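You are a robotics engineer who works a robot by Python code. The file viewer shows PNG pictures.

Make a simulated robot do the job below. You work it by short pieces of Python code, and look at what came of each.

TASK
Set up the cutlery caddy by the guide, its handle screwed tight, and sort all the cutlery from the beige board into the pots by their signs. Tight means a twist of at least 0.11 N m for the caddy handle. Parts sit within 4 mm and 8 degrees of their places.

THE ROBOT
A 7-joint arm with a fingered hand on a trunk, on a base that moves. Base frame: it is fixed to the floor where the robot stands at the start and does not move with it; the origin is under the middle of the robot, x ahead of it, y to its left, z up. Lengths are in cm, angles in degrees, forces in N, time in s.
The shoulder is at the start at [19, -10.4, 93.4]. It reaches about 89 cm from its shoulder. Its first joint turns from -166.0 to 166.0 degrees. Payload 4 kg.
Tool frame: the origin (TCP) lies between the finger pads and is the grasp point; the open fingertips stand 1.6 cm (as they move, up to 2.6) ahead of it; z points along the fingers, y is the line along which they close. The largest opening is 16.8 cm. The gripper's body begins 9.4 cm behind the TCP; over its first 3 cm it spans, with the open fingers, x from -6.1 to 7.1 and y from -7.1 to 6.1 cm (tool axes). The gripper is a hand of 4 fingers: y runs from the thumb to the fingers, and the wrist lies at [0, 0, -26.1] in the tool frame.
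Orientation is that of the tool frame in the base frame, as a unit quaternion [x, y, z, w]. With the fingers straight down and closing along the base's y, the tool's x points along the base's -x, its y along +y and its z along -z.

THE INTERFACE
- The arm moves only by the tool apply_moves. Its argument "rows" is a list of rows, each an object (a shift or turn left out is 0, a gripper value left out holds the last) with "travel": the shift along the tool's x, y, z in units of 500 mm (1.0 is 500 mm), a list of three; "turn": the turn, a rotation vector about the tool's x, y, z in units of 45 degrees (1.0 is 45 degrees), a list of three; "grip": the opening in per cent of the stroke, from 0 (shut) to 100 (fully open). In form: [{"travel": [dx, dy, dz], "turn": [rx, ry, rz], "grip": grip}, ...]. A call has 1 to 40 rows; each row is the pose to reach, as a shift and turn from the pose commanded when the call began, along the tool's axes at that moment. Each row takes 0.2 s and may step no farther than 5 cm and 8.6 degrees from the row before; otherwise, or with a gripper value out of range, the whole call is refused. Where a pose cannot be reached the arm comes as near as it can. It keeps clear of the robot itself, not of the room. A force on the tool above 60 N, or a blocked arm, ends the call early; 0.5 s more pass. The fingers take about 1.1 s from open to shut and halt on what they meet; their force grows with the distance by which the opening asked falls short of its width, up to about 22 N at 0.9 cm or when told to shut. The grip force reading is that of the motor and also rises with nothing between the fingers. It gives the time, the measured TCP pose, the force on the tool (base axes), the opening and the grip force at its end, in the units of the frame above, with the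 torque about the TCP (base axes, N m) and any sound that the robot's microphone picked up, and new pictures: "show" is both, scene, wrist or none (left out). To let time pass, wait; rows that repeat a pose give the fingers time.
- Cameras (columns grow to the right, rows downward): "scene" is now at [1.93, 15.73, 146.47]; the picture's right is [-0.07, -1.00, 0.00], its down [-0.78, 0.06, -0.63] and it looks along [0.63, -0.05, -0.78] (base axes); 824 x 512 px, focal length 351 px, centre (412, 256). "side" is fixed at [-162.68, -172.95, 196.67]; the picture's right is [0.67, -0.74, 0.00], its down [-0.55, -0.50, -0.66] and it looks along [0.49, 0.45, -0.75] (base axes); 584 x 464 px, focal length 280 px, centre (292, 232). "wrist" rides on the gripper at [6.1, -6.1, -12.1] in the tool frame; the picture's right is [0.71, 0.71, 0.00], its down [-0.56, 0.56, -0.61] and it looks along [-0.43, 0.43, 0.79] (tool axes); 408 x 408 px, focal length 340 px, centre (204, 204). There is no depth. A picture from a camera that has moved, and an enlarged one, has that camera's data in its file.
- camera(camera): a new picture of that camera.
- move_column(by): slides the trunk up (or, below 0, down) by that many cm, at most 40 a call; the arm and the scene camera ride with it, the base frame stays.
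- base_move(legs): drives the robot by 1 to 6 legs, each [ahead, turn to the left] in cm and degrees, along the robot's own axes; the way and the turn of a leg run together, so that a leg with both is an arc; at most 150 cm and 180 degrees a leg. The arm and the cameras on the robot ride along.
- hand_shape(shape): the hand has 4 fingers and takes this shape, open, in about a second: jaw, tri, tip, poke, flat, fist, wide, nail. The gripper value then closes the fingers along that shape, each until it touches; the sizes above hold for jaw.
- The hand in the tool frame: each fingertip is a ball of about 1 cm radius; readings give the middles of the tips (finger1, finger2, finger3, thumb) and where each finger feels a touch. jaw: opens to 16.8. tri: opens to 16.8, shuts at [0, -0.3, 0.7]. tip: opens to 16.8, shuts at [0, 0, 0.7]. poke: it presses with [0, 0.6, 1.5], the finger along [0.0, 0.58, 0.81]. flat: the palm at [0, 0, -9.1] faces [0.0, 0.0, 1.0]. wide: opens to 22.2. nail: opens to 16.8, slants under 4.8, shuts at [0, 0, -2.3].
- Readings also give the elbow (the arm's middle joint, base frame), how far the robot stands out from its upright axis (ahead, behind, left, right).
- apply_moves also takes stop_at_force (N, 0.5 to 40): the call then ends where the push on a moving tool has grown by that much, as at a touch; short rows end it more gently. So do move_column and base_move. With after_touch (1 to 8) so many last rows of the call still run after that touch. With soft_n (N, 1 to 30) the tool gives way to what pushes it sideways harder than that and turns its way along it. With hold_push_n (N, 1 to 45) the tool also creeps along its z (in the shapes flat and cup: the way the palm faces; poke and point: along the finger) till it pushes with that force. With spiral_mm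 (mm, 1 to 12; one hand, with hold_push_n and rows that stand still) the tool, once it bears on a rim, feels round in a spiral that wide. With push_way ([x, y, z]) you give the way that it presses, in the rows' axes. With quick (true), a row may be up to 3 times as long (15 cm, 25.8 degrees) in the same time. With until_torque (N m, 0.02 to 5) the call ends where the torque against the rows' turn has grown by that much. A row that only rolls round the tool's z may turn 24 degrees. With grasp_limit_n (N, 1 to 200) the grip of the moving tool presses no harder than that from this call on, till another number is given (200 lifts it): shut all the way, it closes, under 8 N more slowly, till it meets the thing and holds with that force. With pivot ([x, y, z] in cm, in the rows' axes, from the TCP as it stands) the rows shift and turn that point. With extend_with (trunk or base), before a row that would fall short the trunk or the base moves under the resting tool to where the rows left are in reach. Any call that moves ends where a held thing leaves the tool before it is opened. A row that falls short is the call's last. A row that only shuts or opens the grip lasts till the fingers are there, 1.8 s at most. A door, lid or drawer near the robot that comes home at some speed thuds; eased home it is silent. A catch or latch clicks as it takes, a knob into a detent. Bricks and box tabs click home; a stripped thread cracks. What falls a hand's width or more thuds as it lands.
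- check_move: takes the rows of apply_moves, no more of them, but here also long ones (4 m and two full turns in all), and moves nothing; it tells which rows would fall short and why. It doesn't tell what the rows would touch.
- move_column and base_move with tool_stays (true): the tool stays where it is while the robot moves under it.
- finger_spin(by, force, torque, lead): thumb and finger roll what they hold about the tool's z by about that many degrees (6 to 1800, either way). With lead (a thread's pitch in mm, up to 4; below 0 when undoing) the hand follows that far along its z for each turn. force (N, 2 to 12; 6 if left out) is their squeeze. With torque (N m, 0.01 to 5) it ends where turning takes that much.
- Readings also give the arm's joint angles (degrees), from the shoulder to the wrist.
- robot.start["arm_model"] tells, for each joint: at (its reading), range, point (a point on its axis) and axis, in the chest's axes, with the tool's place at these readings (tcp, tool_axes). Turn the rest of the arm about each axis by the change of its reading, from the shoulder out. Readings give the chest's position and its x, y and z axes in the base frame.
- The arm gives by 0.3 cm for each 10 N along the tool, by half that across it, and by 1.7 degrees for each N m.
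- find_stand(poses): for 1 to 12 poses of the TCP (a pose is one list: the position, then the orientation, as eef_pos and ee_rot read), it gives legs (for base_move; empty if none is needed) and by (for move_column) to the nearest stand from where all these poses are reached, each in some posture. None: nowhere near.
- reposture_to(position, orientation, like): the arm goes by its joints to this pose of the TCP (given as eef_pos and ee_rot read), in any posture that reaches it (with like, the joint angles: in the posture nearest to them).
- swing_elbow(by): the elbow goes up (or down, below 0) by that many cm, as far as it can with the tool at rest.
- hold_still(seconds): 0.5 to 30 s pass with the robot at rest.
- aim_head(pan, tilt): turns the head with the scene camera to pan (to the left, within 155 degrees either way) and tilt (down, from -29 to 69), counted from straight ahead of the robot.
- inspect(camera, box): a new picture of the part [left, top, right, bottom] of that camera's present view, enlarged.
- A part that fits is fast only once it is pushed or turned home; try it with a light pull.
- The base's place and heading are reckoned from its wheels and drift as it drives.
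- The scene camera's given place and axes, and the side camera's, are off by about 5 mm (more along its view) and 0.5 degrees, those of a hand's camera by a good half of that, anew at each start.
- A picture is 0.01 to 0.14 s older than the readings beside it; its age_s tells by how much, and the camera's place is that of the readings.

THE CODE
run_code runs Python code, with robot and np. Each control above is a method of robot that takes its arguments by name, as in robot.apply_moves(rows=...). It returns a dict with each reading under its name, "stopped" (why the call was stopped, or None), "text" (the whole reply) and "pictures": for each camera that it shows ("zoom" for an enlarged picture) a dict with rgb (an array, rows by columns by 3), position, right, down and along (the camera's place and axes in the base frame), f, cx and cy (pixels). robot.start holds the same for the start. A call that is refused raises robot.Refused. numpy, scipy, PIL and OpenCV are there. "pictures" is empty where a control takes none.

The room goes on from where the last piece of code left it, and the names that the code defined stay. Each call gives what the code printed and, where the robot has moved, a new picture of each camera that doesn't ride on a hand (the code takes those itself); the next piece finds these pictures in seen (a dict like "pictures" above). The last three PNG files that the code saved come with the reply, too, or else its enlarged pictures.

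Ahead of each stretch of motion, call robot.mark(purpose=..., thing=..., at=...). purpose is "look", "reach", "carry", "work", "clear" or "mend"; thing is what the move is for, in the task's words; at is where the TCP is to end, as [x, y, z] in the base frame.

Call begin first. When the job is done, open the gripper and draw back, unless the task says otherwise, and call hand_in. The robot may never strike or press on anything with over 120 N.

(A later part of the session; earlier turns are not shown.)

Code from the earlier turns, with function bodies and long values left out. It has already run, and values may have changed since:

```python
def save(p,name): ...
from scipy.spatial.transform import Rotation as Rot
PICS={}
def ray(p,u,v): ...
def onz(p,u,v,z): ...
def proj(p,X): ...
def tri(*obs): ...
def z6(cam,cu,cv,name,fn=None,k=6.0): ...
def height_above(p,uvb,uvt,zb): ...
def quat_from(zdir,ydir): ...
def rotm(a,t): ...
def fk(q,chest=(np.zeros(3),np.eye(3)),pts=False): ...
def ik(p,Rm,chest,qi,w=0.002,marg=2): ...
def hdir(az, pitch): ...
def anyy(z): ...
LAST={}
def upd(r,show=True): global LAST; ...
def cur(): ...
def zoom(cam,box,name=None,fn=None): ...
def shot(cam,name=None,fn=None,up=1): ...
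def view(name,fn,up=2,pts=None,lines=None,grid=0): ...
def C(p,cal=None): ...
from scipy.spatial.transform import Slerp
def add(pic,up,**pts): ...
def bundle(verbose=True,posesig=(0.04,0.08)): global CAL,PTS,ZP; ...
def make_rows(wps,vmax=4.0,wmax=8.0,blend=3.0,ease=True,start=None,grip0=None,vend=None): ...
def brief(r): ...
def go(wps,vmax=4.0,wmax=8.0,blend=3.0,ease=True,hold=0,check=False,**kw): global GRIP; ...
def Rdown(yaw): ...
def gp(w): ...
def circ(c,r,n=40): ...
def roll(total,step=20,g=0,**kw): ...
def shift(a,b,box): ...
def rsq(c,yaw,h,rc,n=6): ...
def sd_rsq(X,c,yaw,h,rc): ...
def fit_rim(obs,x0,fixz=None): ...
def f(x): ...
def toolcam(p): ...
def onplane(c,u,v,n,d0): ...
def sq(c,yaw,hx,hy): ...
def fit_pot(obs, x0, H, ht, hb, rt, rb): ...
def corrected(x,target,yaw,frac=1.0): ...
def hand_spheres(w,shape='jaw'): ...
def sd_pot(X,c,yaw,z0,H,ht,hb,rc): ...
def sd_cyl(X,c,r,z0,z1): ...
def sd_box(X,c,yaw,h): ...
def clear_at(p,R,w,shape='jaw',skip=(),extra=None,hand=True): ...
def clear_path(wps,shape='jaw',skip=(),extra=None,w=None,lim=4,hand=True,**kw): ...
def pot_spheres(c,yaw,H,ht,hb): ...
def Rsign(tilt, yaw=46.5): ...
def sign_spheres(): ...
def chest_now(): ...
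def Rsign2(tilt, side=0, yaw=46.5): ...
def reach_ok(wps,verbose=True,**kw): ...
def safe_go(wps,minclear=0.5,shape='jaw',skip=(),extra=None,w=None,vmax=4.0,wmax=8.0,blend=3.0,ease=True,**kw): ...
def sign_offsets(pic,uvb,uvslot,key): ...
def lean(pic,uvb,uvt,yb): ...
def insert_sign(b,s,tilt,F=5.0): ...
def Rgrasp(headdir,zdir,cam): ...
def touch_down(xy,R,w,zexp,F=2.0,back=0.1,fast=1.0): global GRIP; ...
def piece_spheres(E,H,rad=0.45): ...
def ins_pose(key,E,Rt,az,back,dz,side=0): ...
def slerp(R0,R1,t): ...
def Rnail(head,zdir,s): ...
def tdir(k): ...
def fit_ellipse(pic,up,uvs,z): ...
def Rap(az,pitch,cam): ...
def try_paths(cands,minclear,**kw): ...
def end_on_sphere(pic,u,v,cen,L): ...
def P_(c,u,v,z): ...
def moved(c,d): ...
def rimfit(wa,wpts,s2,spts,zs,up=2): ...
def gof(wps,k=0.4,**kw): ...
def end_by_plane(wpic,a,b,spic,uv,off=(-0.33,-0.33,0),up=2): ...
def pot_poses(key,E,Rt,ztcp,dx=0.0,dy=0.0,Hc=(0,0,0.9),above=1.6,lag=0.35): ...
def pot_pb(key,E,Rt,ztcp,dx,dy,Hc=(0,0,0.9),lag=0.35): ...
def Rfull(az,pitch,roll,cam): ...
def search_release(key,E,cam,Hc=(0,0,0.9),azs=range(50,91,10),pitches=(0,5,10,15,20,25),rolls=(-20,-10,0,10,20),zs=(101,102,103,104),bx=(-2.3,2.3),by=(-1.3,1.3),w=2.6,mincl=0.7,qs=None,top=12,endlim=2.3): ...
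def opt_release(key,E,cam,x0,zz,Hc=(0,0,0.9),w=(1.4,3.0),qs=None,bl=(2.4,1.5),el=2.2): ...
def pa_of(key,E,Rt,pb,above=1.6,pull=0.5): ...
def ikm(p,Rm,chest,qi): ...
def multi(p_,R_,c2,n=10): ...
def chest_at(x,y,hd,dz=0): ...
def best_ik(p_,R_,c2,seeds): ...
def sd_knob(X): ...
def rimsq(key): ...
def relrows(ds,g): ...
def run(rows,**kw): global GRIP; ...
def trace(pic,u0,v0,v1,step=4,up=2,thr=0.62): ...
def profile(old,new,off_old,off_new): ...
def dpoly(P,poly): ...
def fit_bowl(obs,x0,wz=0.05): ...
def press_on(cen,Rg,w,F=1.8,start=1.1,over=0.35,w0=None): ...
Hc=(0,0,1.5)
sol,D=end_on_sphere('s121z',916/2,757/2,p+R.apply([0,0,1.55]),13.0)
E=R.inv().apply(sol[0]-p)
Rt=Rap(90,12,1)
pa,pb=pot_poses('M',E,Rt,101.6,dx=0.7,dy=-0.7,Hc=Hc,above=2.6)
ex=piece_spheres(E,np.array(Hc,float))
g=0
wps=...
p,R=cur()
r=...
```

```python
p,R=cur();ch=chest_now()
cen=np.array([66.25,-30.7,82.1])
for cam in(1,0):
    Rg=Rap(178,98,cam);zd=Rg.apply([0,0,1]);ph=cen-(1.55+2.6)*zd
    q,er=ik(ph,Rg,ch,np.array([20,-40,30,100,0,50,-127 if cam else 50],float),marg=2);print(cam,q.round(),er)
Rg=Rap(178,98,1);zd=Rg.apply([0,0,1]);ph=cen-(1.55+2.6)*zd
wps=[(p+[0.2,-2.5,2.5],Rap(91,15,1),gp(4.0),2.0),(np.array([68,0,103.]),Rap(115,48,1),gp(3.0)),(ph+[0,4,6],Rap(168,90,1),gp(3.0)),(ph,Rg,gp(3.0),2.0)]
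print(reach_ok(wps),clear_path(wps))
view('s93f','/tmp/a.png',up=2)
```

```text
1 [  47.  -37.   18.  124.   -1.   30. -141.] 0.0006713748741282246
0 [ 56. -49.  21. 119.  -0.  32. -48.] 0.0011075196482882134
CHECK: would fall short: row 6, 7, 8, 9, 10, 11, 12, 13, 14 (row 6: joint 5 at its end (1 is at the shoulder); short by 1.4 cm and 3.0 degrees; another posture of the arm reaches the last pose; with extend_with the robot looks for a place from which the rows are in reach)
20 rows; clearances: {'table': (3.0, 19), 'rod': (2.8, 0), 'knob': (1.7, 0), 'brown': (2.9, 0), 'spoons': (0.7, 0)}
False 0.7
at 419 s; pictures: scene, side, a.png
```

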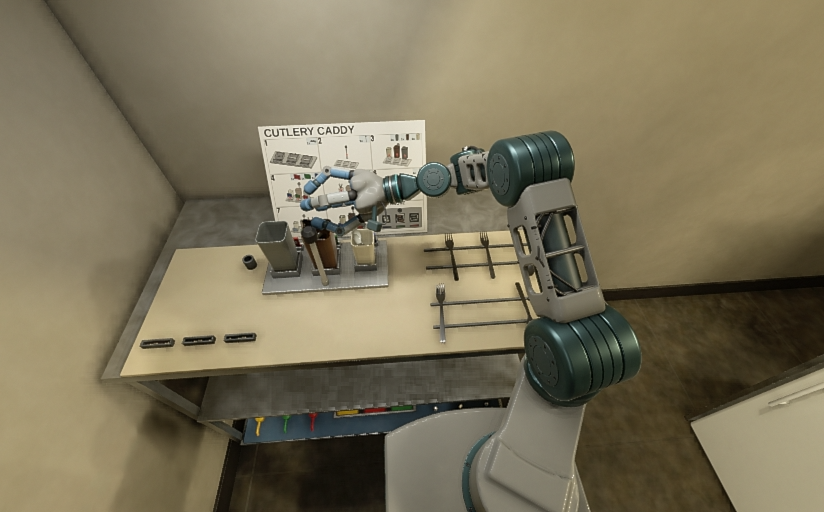

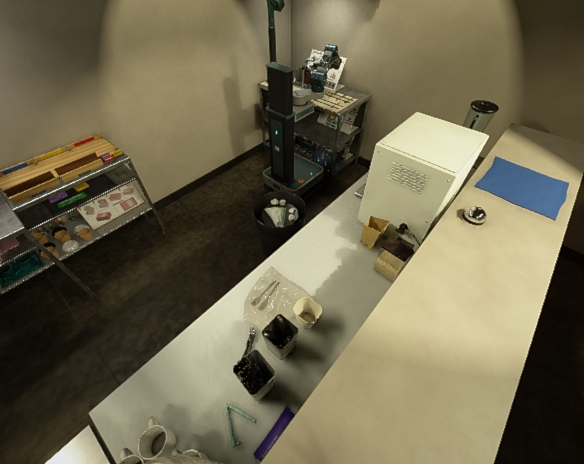

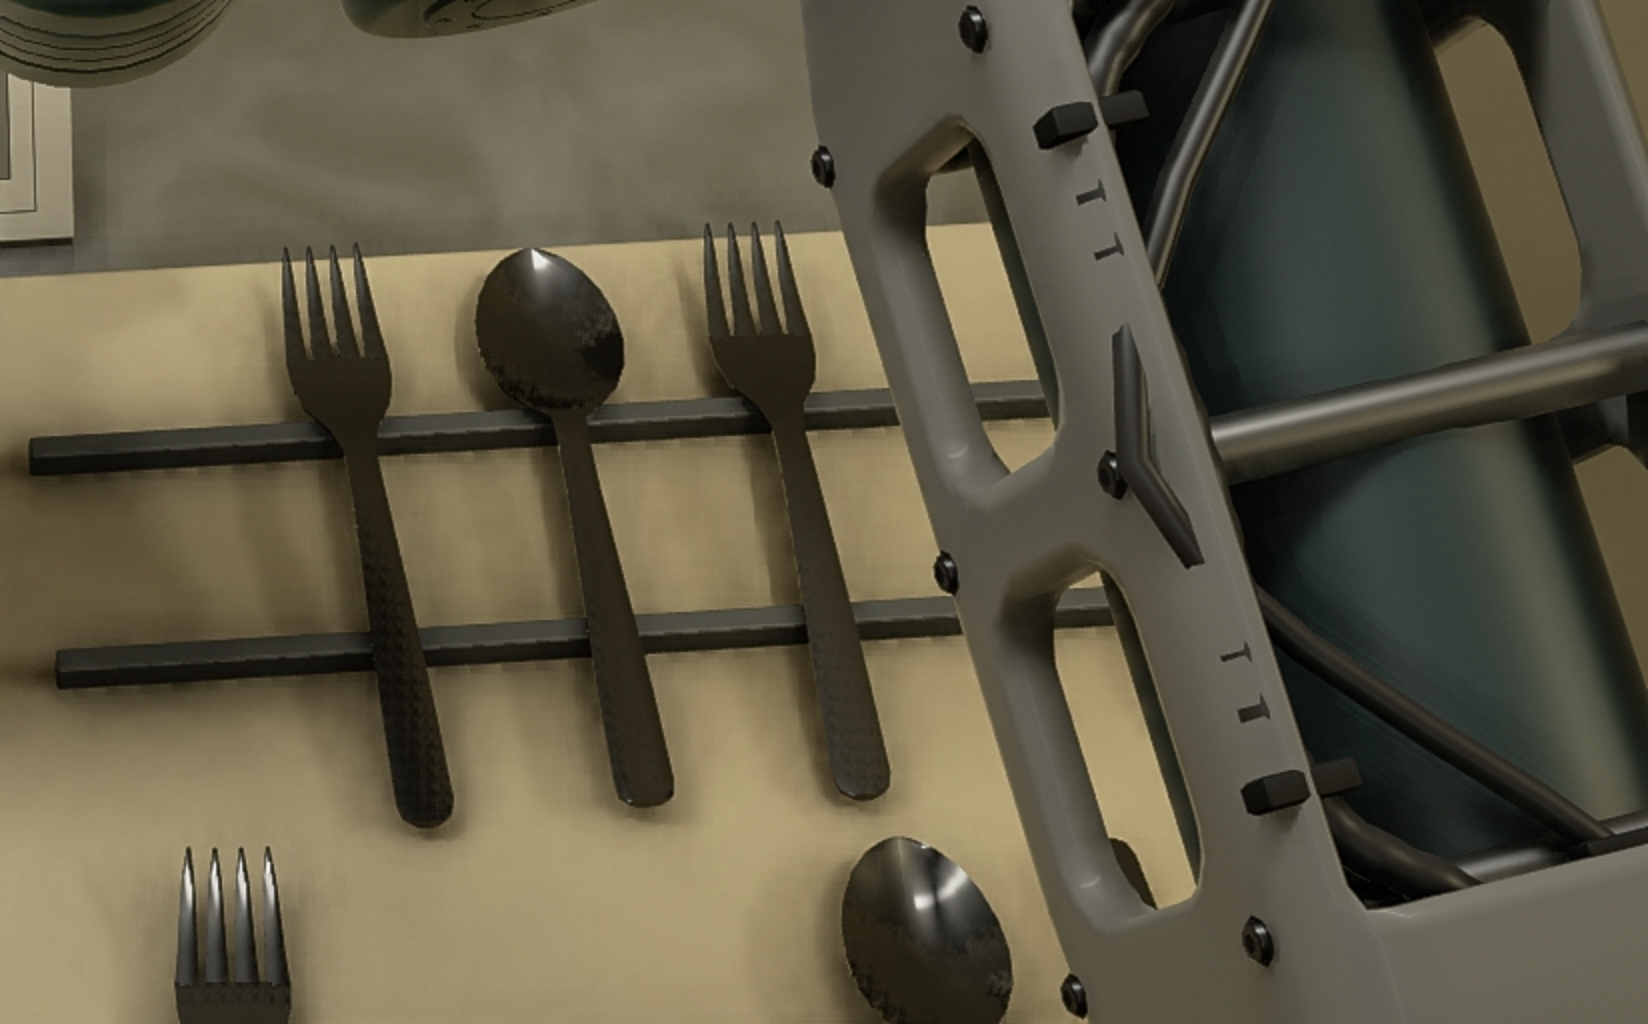

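```python
c1=C(PICS['s113f']);c2=C(PICS['s121z']);c3=C(PICS['s119z'])
print('end',P_(c1,1305,222,82.4),'tip',P_(c1,1460,761,82.4),P_(c2,1562,824,82.4))
xb=fit_bowl([(c2,[(1513,622),(1555,648),(1580,675),(1597,730),(1595,790),(1580,815),(1555,824),(1535,821)]),(c3,[(1500,552),(1520,567),(1555,588),(1550,764),(1525,760),(1575,757)]),(c1,[(1460,761),(1425,750),(1485,750),(1495,728)])],[66.2,-30.7,82.4,178],wz=1)
```

```text
end [ 79.06 -31.27  82.4 ] tip [ 63.73 -30.86  82.4 ] [ 63.7  -31.02  82.4 ]
bowl [ 66.55 -30.85  82.4  179.63   3.04  -2.24] rms 0.049
at 419 s; pictures: none, as the robot has not moved
```

```python
p,R=cur()
cen=np.array([66.45,-30.95,82.1]);Rg=Rap(179,98,0);zd=Rg.apply([0,0,1]);ph=cen-(1.55+2.6)*zd
Rm=Slerp([0,1],Rot.from_quat([Rap(90,15,1).as_quat(),Rg.as_quat()]))
wps=[(p+[0.2,-2.5,2.5],Rap(90,15,1),gp(4.0),2.0),(np.array([68,0,103.]),Rm(0.42),gp(3.0)),(ph+[0,4,6],Rm(0.92),gp(3.0)),(ph,Rg,gp(3.0),2.0)]
robot.mark(purpose='reach',thing='spoon',at=(cen-1.55*zd).tolist())
r=safe_go(wps,minclear=0.3)
shot('wrist','w124','/tmp/c.png',up=2)
z6('wrist',204,150,'w124z',k=3);view('w124z','/tmp/a.png',up=2)
```

```text
18 rows; clearances: {'table': (3.0, 17), 'rod': (2.8, 0), 'knob': (1.7, 0), 'brown': (2.9, 0), 'spoons': (0.7, 0)}
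t 422.8 pos [ 65.85 -30.86  86.22] z [ 0.14  0.   -0.99] y [0.71 0.69 0.1 ] | F [-0.3, 0.7, -0.7] T [0.0, 0.02, 0.0] w 2.97 gf 0.1 | q [63.6, -58.8, 24.0, 113.9, -0.7, 33.8, -46.9] | stop: None
    joints allow a turn about the tool's z of: [230.0, -120.0]
at 423 s; pictures: scene, side, c.png, a.png
```

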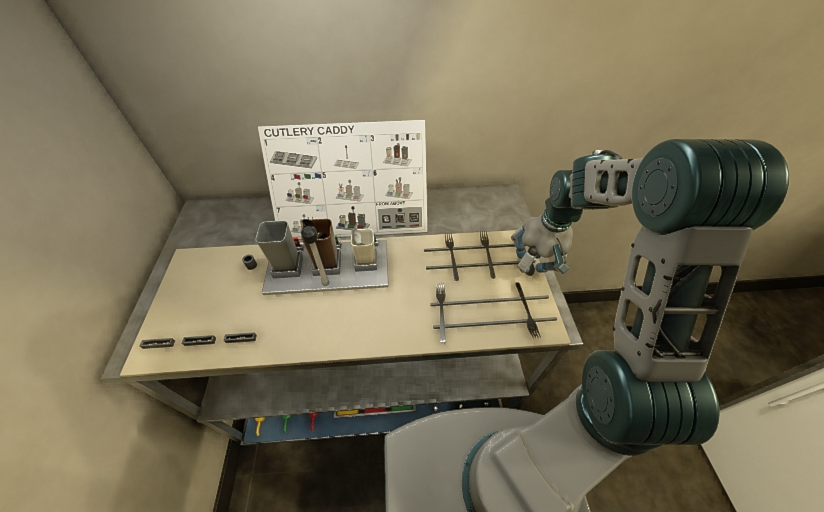

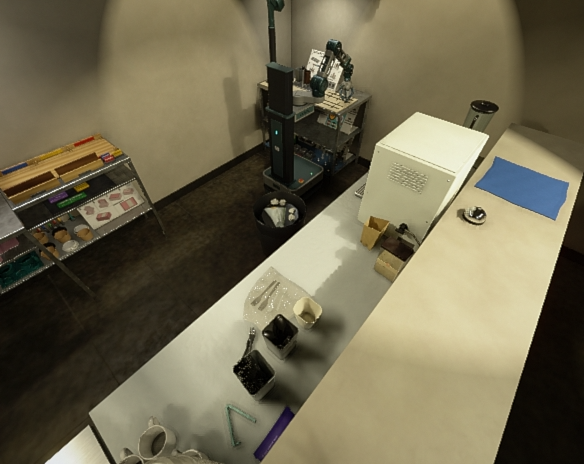

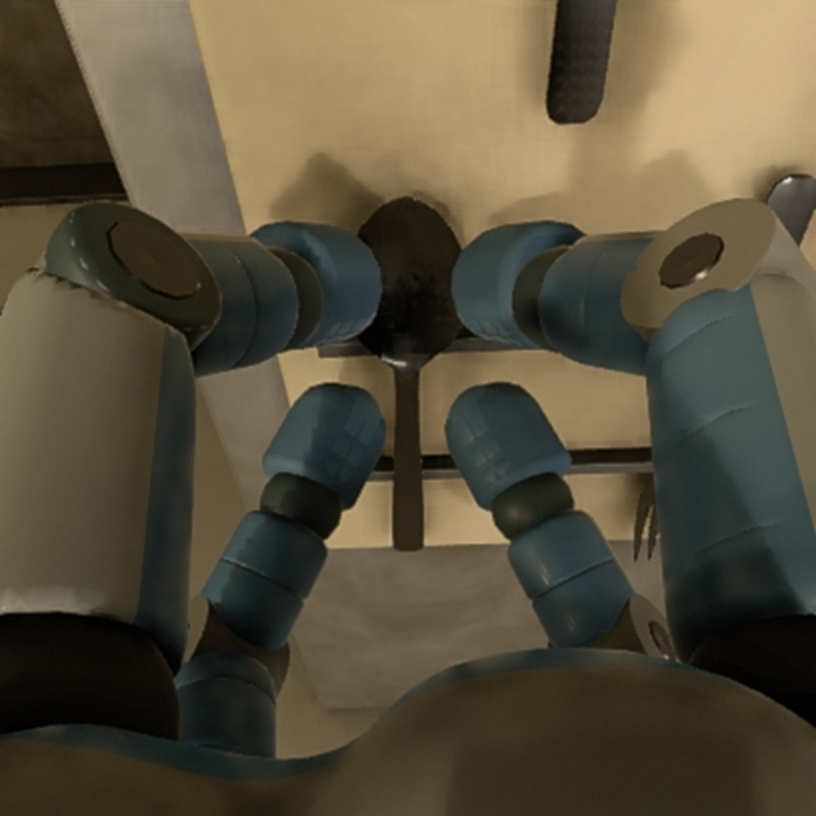

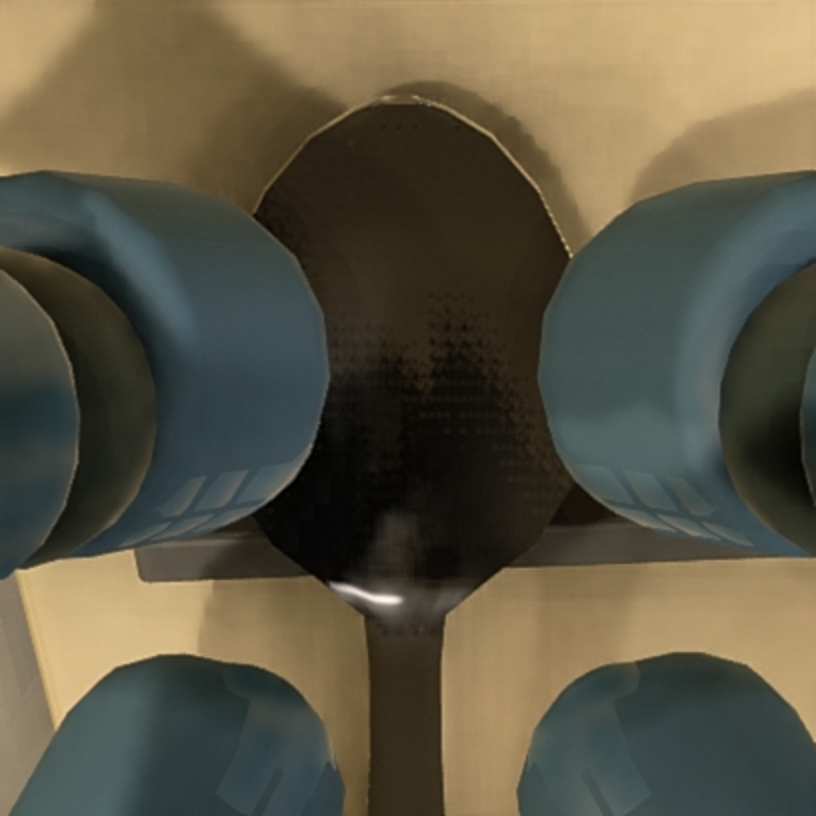

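```python
cw=C(PICS['w124z'])
ptsW=[(400,95),(362,104),(310,137),(268,188),(255,212),(440,103),(495,138),(540,192),(570,255),(256,515),(275,548),(335,592),(572,488),(540,540),(475,592)]
for z0 in(82.3,82.5):
    xb=fit_bowl([(cw,ptsW)],[66.4,-30.9,z0,179],wz=1)
c0=C(PICS['w124'])
print('end',P_(c0,408,550,82.4),'neck',P_(cw,406,640,82.5))
print('rail',P_(cw,200,535,81.95),P_(cw,200,580,81.95),P_(cw,560,525,81.95),P_(cw,560,566,81.95),P_(cw,200,535,81.25))
# calibration of the centre between the finger tips in this camera
print([proj(cw,cur()[0]+cur()[1].apply(t))*2 for t in LAST['fingertips']])
```

```text
bowl [ 66.52 -31.08  82.3  179.11   1.96   0.24] rms 0.011
bowl [ 66.38 -31.08  82.49 179.1    0.46   0.26] rms 0.014
end [ 78.69 -31.32  82.4 ] neck [ 69.33 -31.13  82.5 ]
rail [ 68.43 -33.07  81.95] [ 69.   -33.12  81.95] [ 68.38 -29.65  81.95] [ 68.9  -29.63  81.95] [ 69.03 -33.17  81.25]
[array([676.49, 390.14]), array([647.92, 777.01]), array([206.62, 770.49]), array([167.52, 382.16])]
at 423 s; pictures: none, as the robot has not moved
```

```python
cen=np.array([66.48,-31.08,82.1])
r=press_on(cen,Rg,3.0)
z6('wrist',204,165,'w125z',k=3);view('w125z','/tmp/a.png',up=2)
```

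```text
t 425.8 pos [ 66.31 -31.15  83.55] z [ 0.14 -0.01 -0.99] y [0.71 0.69 0.1 ] | F [0.1, -0.6, 1.2] T [0.0, 0.01, -0.05] w 2.95 gf 0.1 | q [62.8, -57.9, 28.5, 113.5, -0.1, 29.9, -47.4] | stop: stopped in row 11: the force on the tool changed by as much as was asked; the commanded pose now lies on the row's line, as far along as the tool got
    touch: [[2.07, -0.13, 1.4], -, -, [0.06, -2.02, 1.39]]
    joints allow a turn about the tool's z of: [230.0, -120.0]
    stopped in row 11: the force on the tool changed by as much as was asked; the commanded pose now lies on the row's line, as far along as the tool got
[[2.36, 0.01, 0.7], [-0.08, 2.56, 0.72], [-2.47, -0.05, 0.7], [-0.03, -2.54, 0.62]] planned [ 66.26 -31.08  83.63]
at 426 s; pictures: scene, side, a.png
```

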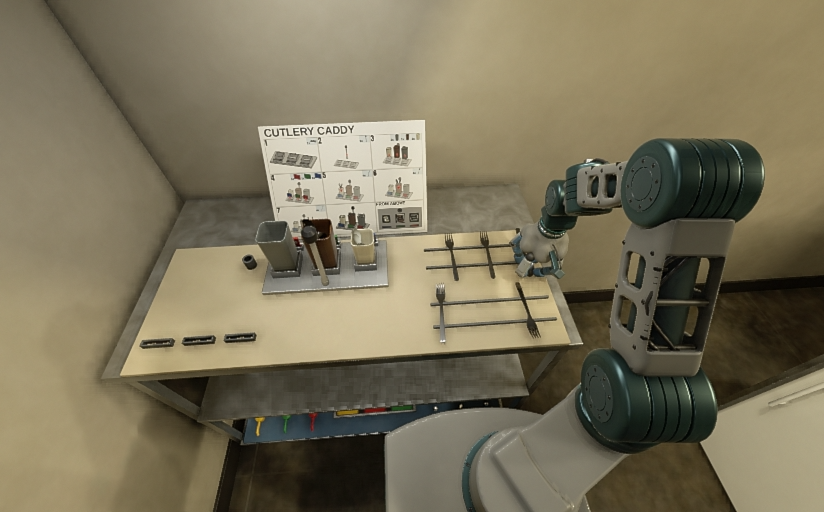

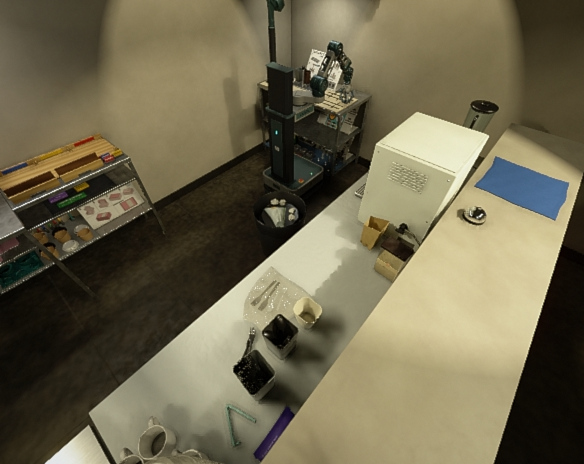

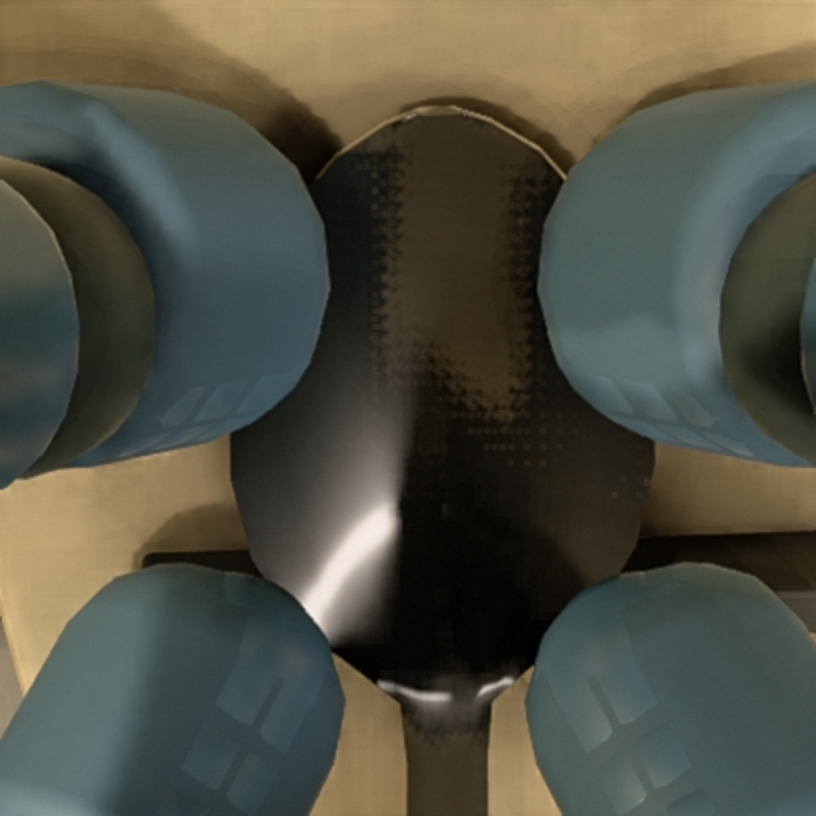

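```python
r=run(relrows([[0,0,.02],[0,0,.04],[0,0,.05]]+[[0,0,.05]]*3,0),grasp_limit_n=3.0)
z6('wrist',204,165,'w126z',k=3);view('w126z','/tmp/a.png',up=2)
```

```text
t 427.2 pos [ 66.37 -31.13  83.64] z [ 0.14 -0.01 -0.99] y [0.71 0.69 0.1 ] | F [0.1, 1.5, 2.5] T [0.0, -0.01, -0.05] w 2.37 gf 3.2 | q [62.8, -57.9, 28.4, 113.5, -0.1, 30.0, -47.4] | stop: None
    mean force: [-0.63, 0.85, 2.93]
    touch: [[2.01, -0.27, 1.55], [-0.12, 1.89, 1.7], [-1.87, 0.23, 1.54], [0.26, -2.29, 1.57]]
    joints allow a turn about the tool's z of: [230.0, -120.0]
[[1.93, 0.01, 0.72], [-0.1, 1.8, 0.73], [-1.78, -0.02, 0.57], [0.05, -2.16, 0.66]]
at 427 s; pictures: scene, side, a.png
```

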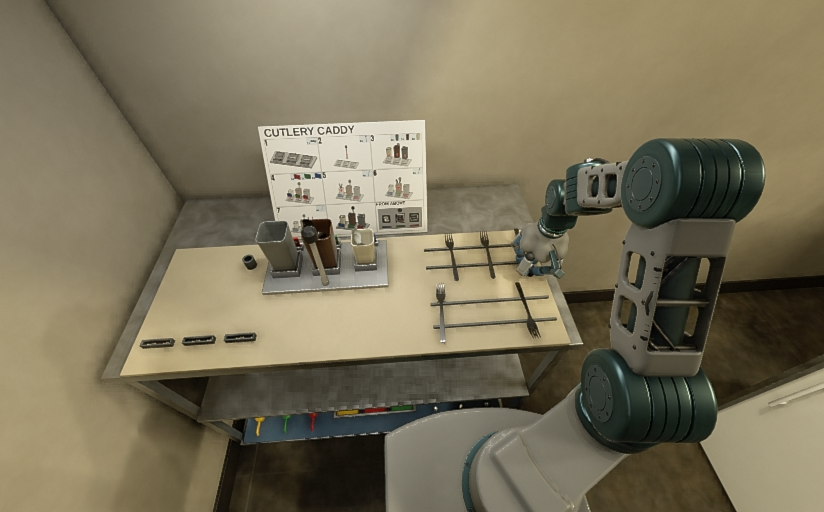

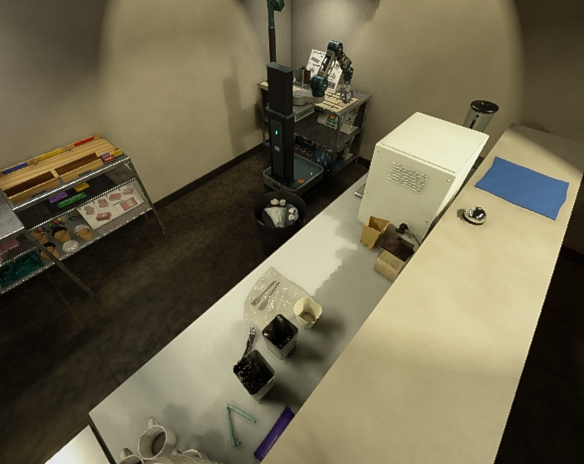

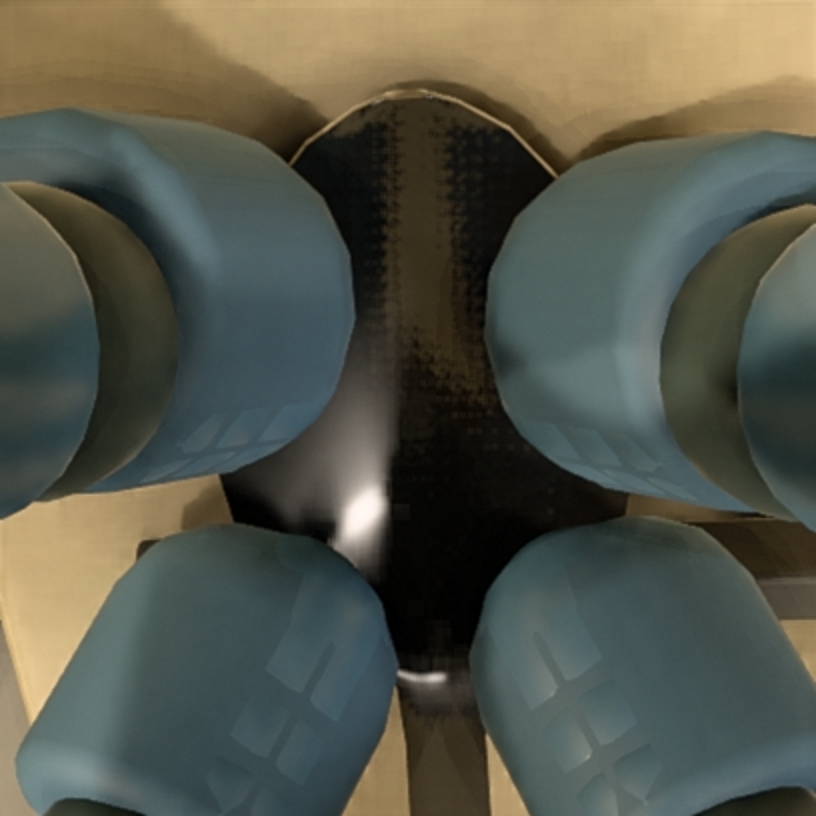

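```python
robot.mark(purpose='carry',thing='spoon',at=[70.3,19.8,101.8])
r=run(relrows([[0,0,0.05],[0,0,0.2],[0,0,0.5],[0,0,1.0],[0,0,1.7],[0,0,2.4]],0),grasp_limit_n=5)
shot('wrist','w127','/tmp/a.png',up=2)
z6('scene',530,250,'s127z',k=6);view('s127z','/tmp/c.png',up=2)
```

```text
t 428.8 pos [ 66.26 -31.19  85.96] z [ 0.14 -0.01 -0.99] y [0.71 0.69 0.1 ] | F [-0.8, -0.5, -0.1] T [-0.02, 0.01, 0.0] w 2.42 gf 4.9 | q [62.5, -57.6, 24.7, 113.3, -0.1, 33.8, -47.4] | stop: None
    touch: [[2.02, -0.41, 1.59], [-0.14, 1.88, 1.66], [-2.0, 0.48, 1.47], [0.2, -2.2, 1.5]]
    joints allow a turn about the tool's z of: [230.0, -120.0]
[[1.93, 0.01, 0.72], [-0.1, 1.8, 0.73], [-1.78, -0.02, 0.57], [0.05, -2.16, 0.66]]
at 429 s; pictures: scene, side, a.png, c.png
```

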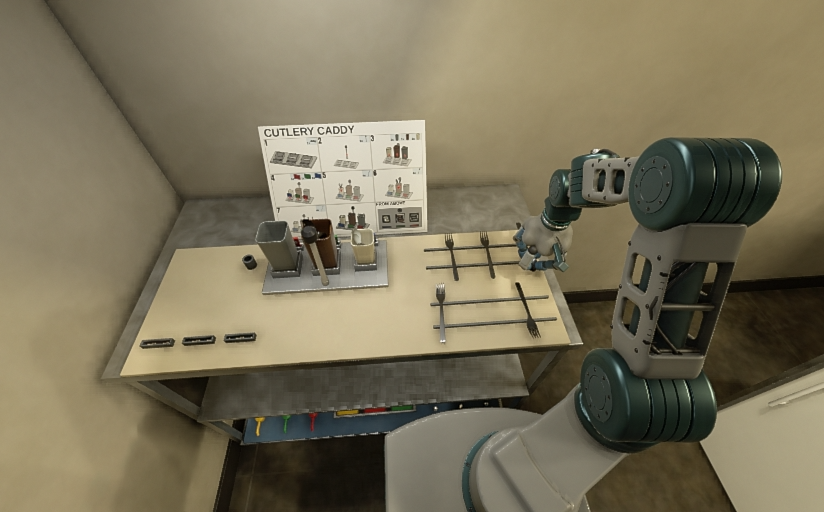

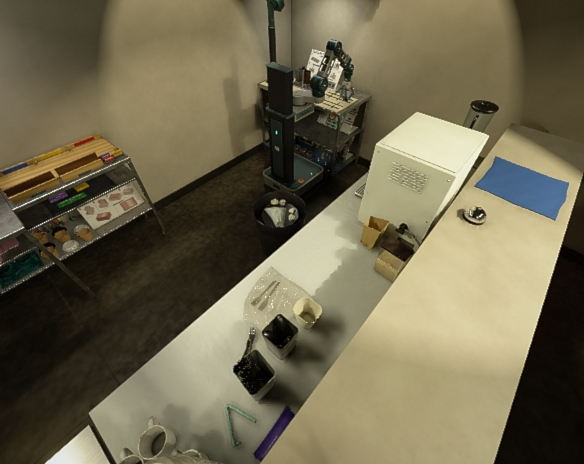

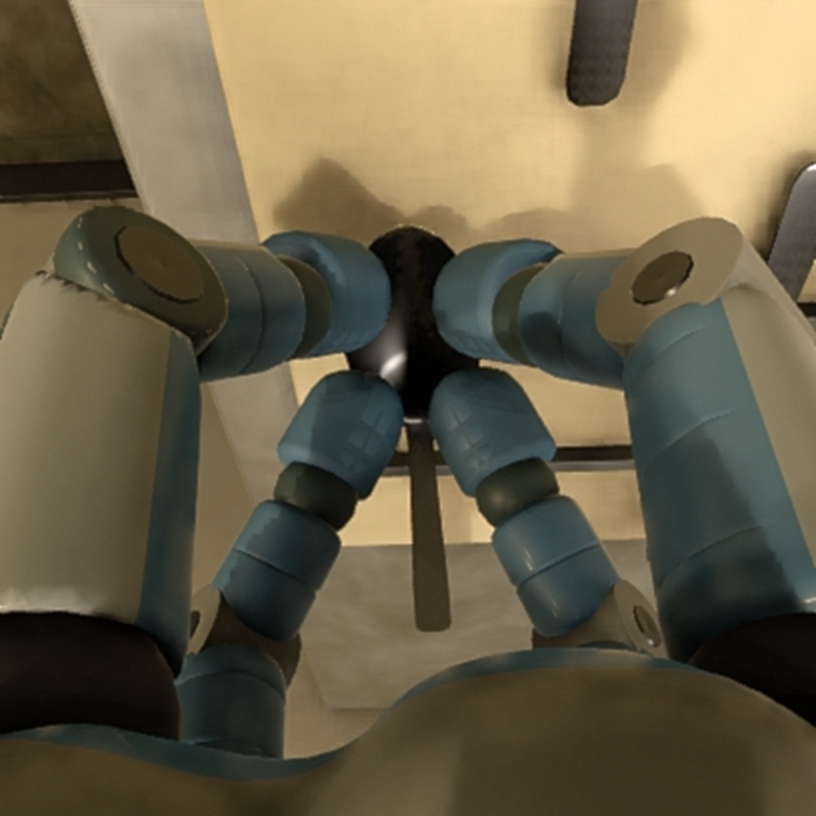

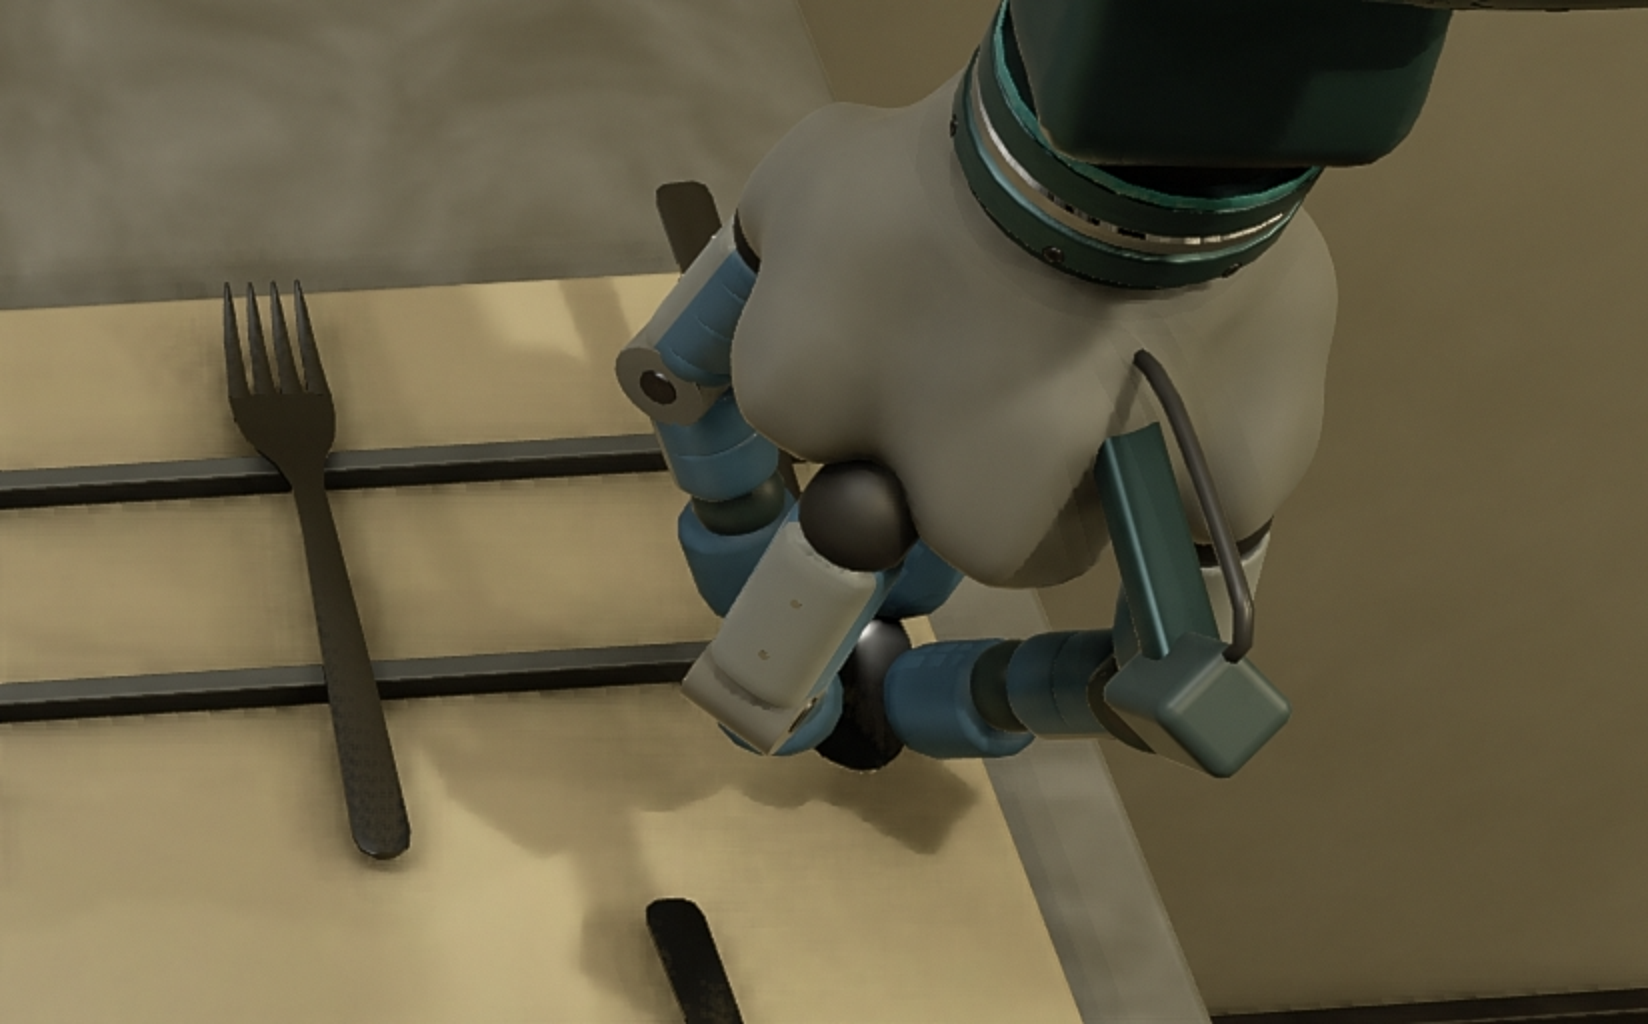

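```python
p,R=cur()
for pic,uv in(('s127z',(680,182)),('w127',(434,631))):
    sol,D=end_on_sphere(pic,uv[0]/2,uv[1]/2,p+R.apply([0,0,1.55]),12.8)
    print([R.inv().apply(s-p).round(2) for s in sol])
sol,D=end_on_sphere('w127',434/2,631/2,p+R.apply([0,0,1.55]),12.8);E=R.inv().apply(sol[1]-p)
Rt=Rap(90,12,0)
pa,pb=pot_poses('M',E,Rt,101.7,dx=0.7,dy=-0.9,Hc=Hc,above=2.8)
ex=piece_spheres(E,np.array(Hc,float));g=0
print({k:round(v,1) for k,v in clear_at(pb,Rt,2.5).items() if v<3})
cands=[]
for a1,p1,a2,p2 in[(140,80,100,45),(130,82,95,45),(125,85,92,50)]:
    wps=[(p+[0,0.3,2.5],R,g,1.5),(np.array([64,-17,96.]),Rap(a1,p1,0),g,3.0),(np.array([67,2,106.]),Rap(a2,p2,0),g,3.0),(pa+[0,-4,0.8],Rap(90,17,0),g,2.2),(pa,Rt,g,1.2)]
    print(reach_ok(wps,wmax=6.5),clear_path(wps,extra=ex,w=2.5,wmax=6.5));cands.append(wps)
```

```text
[array([ 0.45,  7.1 , -9.09]), array([-8.38,  9.65,  2.15])]
[array([  3.94,  -3.68, -10.06]), array([-8.39,  9.64,  2.18])]
tilt 9.8 end at release [ 1.  -1.6 88.8] pa [ 69.6  20.4 111.5] pb [ 69.9  19.7 101.7]
{'rod': 2.5, 'knob': 1.4, 'brown': 2.3, 'spoons': 0.2}
29 rows; clearances: {'table': (2.5, 0), 'brown': (2.7, 28), 'spoons': (0.3, 28)}
True 0.3
30 rows; clearances: {'table': (2.5, 0), 'brown': (2.7, 29), 'spoons': (0.3, 29)}
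True 0.3
30 rows; clearances: {'table': (2.5, 0), 'brown': (2.7, 29), 'spoons': (0.3, 29)}
True 0.3
at 429 s; pictures: scene, side
```

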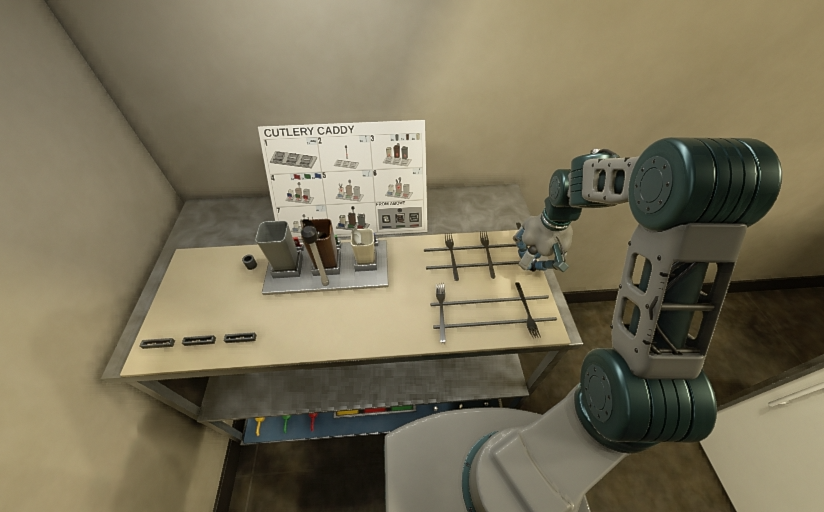

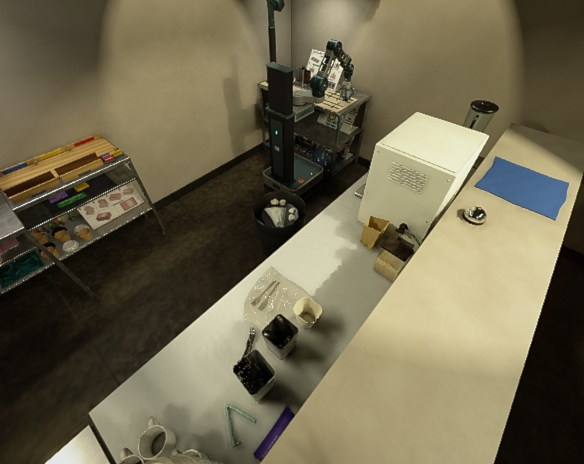

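```python
r=go(cands[0],wmax=6.5)
z6('scene',322,205,'s128z',k=4);p,R=cur()
view('s128z','/tmp/a.png',up=2,pts=[p+R.apply(E),p+R.apply(Hc)])
shot('wrist','w128','/tmp/b.png',up=2)
```

```text
t 435.1 pos [ 69.64  20.34 111.5 ] z [-0.    0.98 -0.21] y [ 0.7  -0.15 -0.69] | F [0.8, -0.3, 1.0] T [-0.02, -0.03, -0.01] w 2.47 gf 5.2 | q [10.3, -16.0, 30.1, 100.9, -76.9, 4.7, 94.5] | stop: None
    touch: [[1.92, -0.42, 1.66], [-0.03, 1.79, 1.56], [-2.0, 0.46, 1.52], [0.2, -2.37, 1.53]]
    joints allow a turn about the tool's z of: [80.0, -310.0]
at 435 s; pictures: scene, side, a.png, b.png
```

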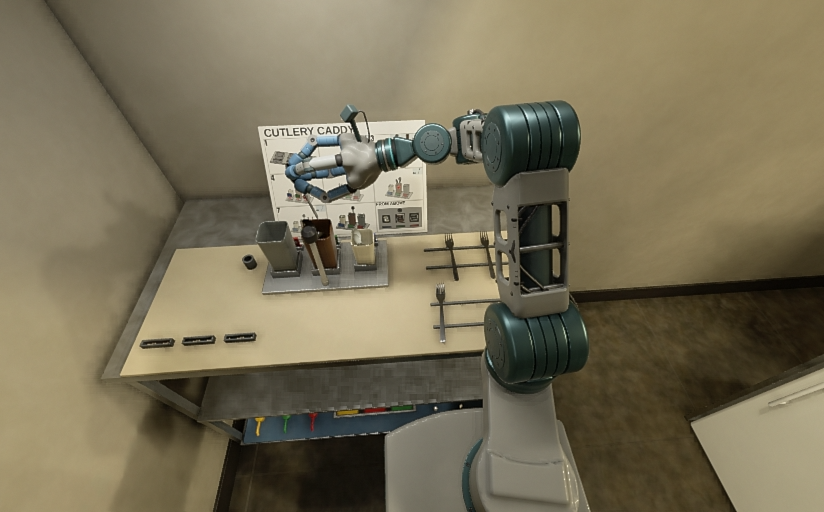

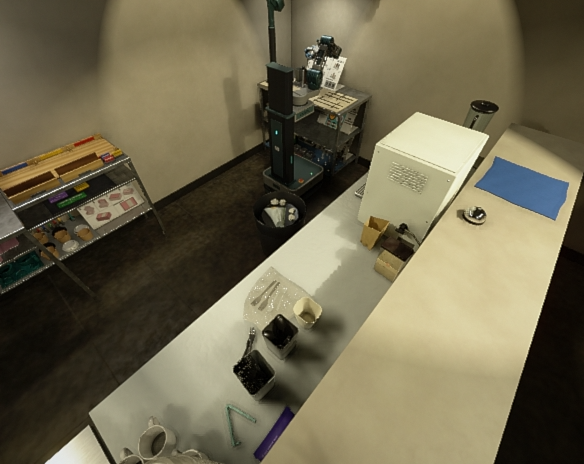

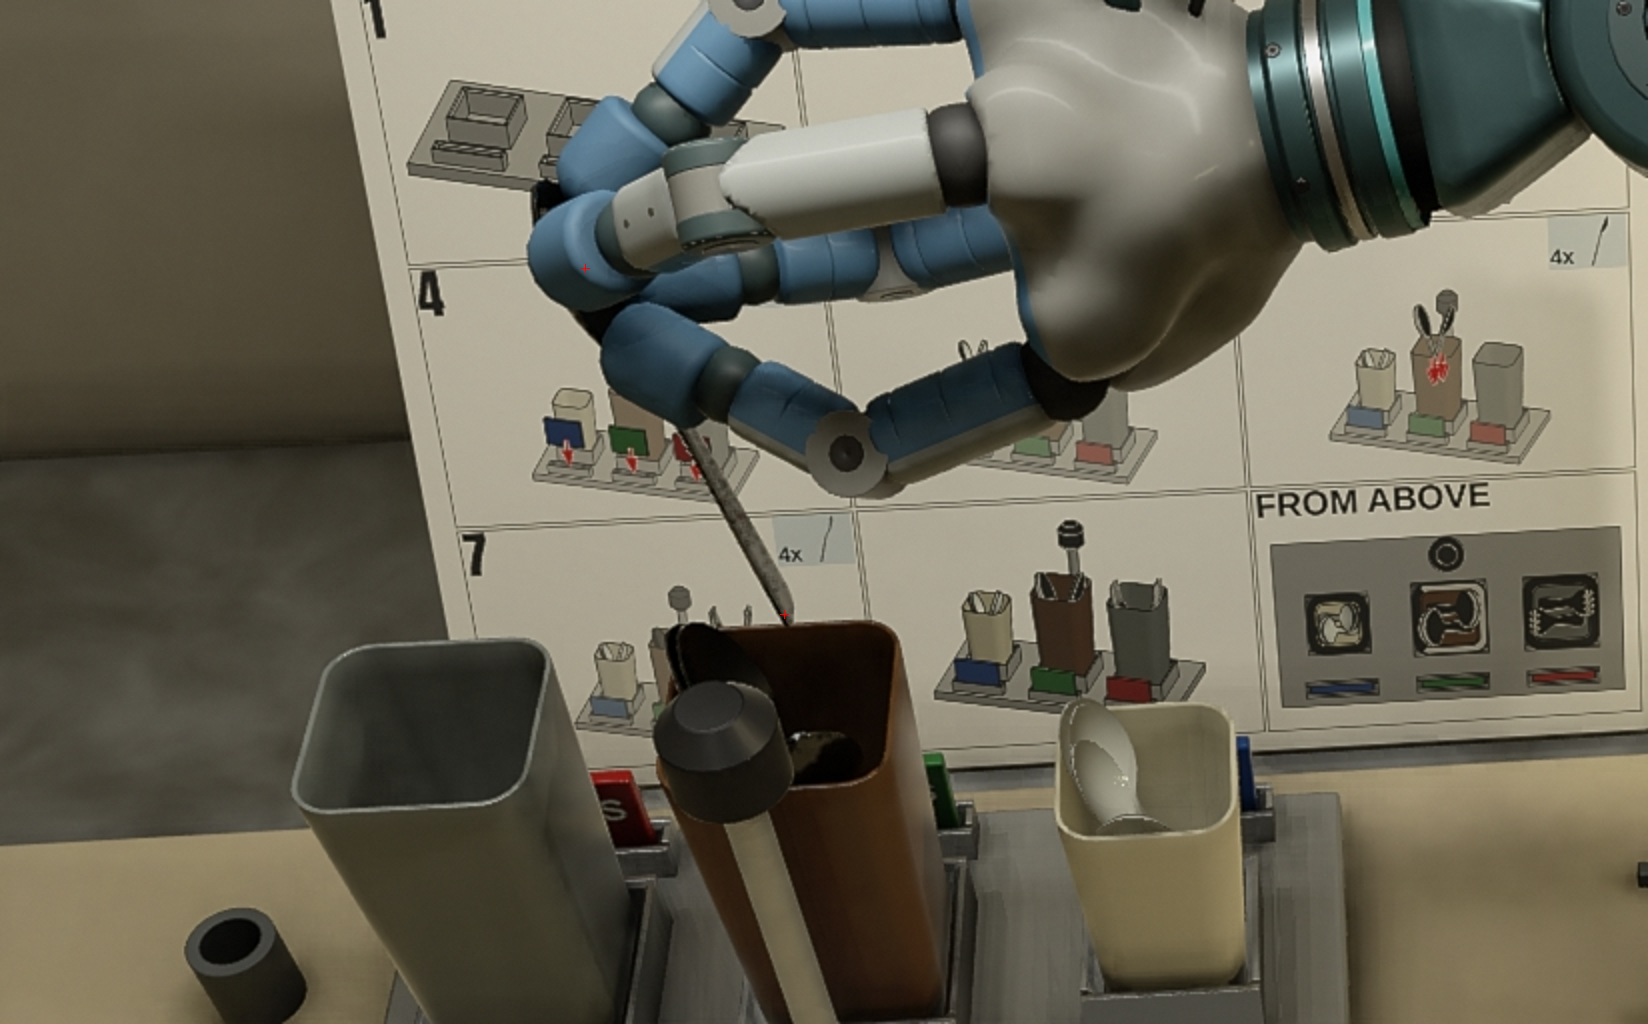

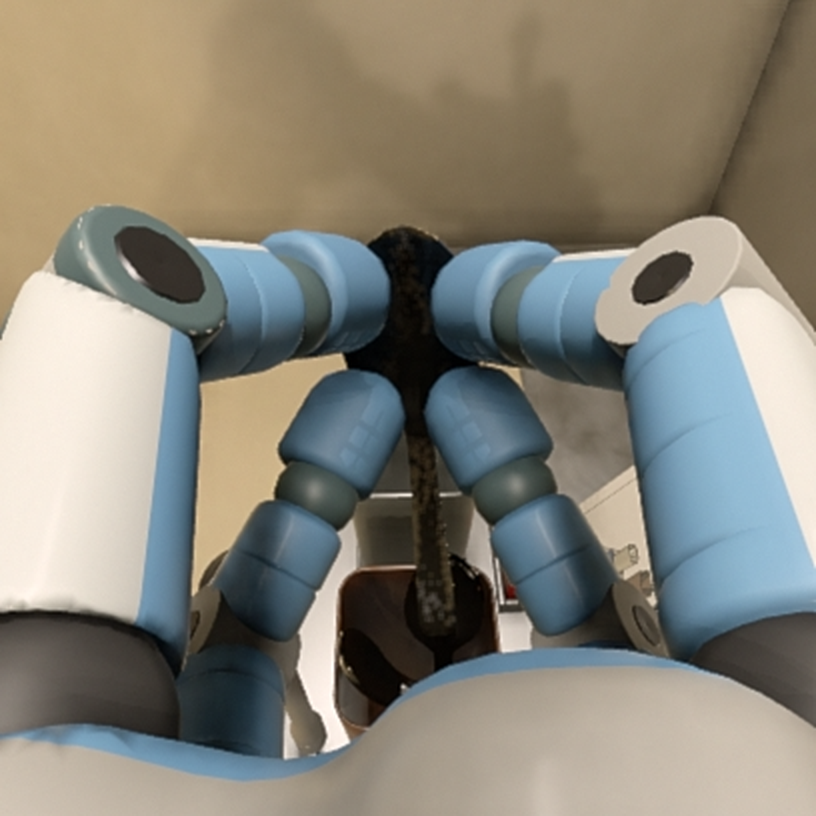

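```python
wps=[(pb,Rt,0,1.2)]
if reach_ok(wps):
    r=go(wps,stop_at_force=2.5)
    if r['stopped'] is None:
        robot.mark(purpose='clear',thing='spoon',at=(pb+[0.1,-0.45,0.8]).tolist())
        rows=relrows([[0,0,0.1],[0.05,-0.15,0.35],[0.1,-0.35,0.6],[0.15,-0.45,0.8]],gp(4.7))
        r=run(rows)
z6('scene',322,225,'s129z',k=5);view('s129z','/tmp/a.png',up=2)
shot('wrist','w129','/tmp/c.png',up=2)
```

```text
t 439.4 pos [ 69.91  19.81 101.76] z [-0.    0.98 -0.21] y [ 0.71 -0.14 -0.69] | F [0.3, 1.3, -0.3] T [0.02, -0.02, -0.01] w 2.47 gf 4.7 | q [11.5, -16.7, 44.2, 103.9, -76.6, 0.9, 77.3] | stop: None
    touch: [[1.88, -0.43, 1.72], [-0.04, 1.73, 1.58], [-1.99, 0.38, 1.47], [0.23, -2.28, 1.48]]
    joints allow a turn about the tool's z of: [100.0, -300.0]
t 440.6 pos [ 70.23  19.28 102.65] z [ 0.    0.98 -0.21] y [ 0.71 -0.15 -0.69] | F [0.9, 0.7, 0.8] T [0.0, 0.02, -0.03] w 4.8 gf 0.0 | q [11.7, -16.3, 43.2, 103.5, -76.9, 1.7, 78.5] | stop: None
    joints allow a turn about the tool's z of: [90.0, -300.0]
[[3.32, 0.04, 0.74], [-0.02, 3.25, 0.73], [-3.31, -0.12, 0.59], [0.05, -3.35, 0.63]]
at 441 s; pictures: scene, side, a.png, c.png
```

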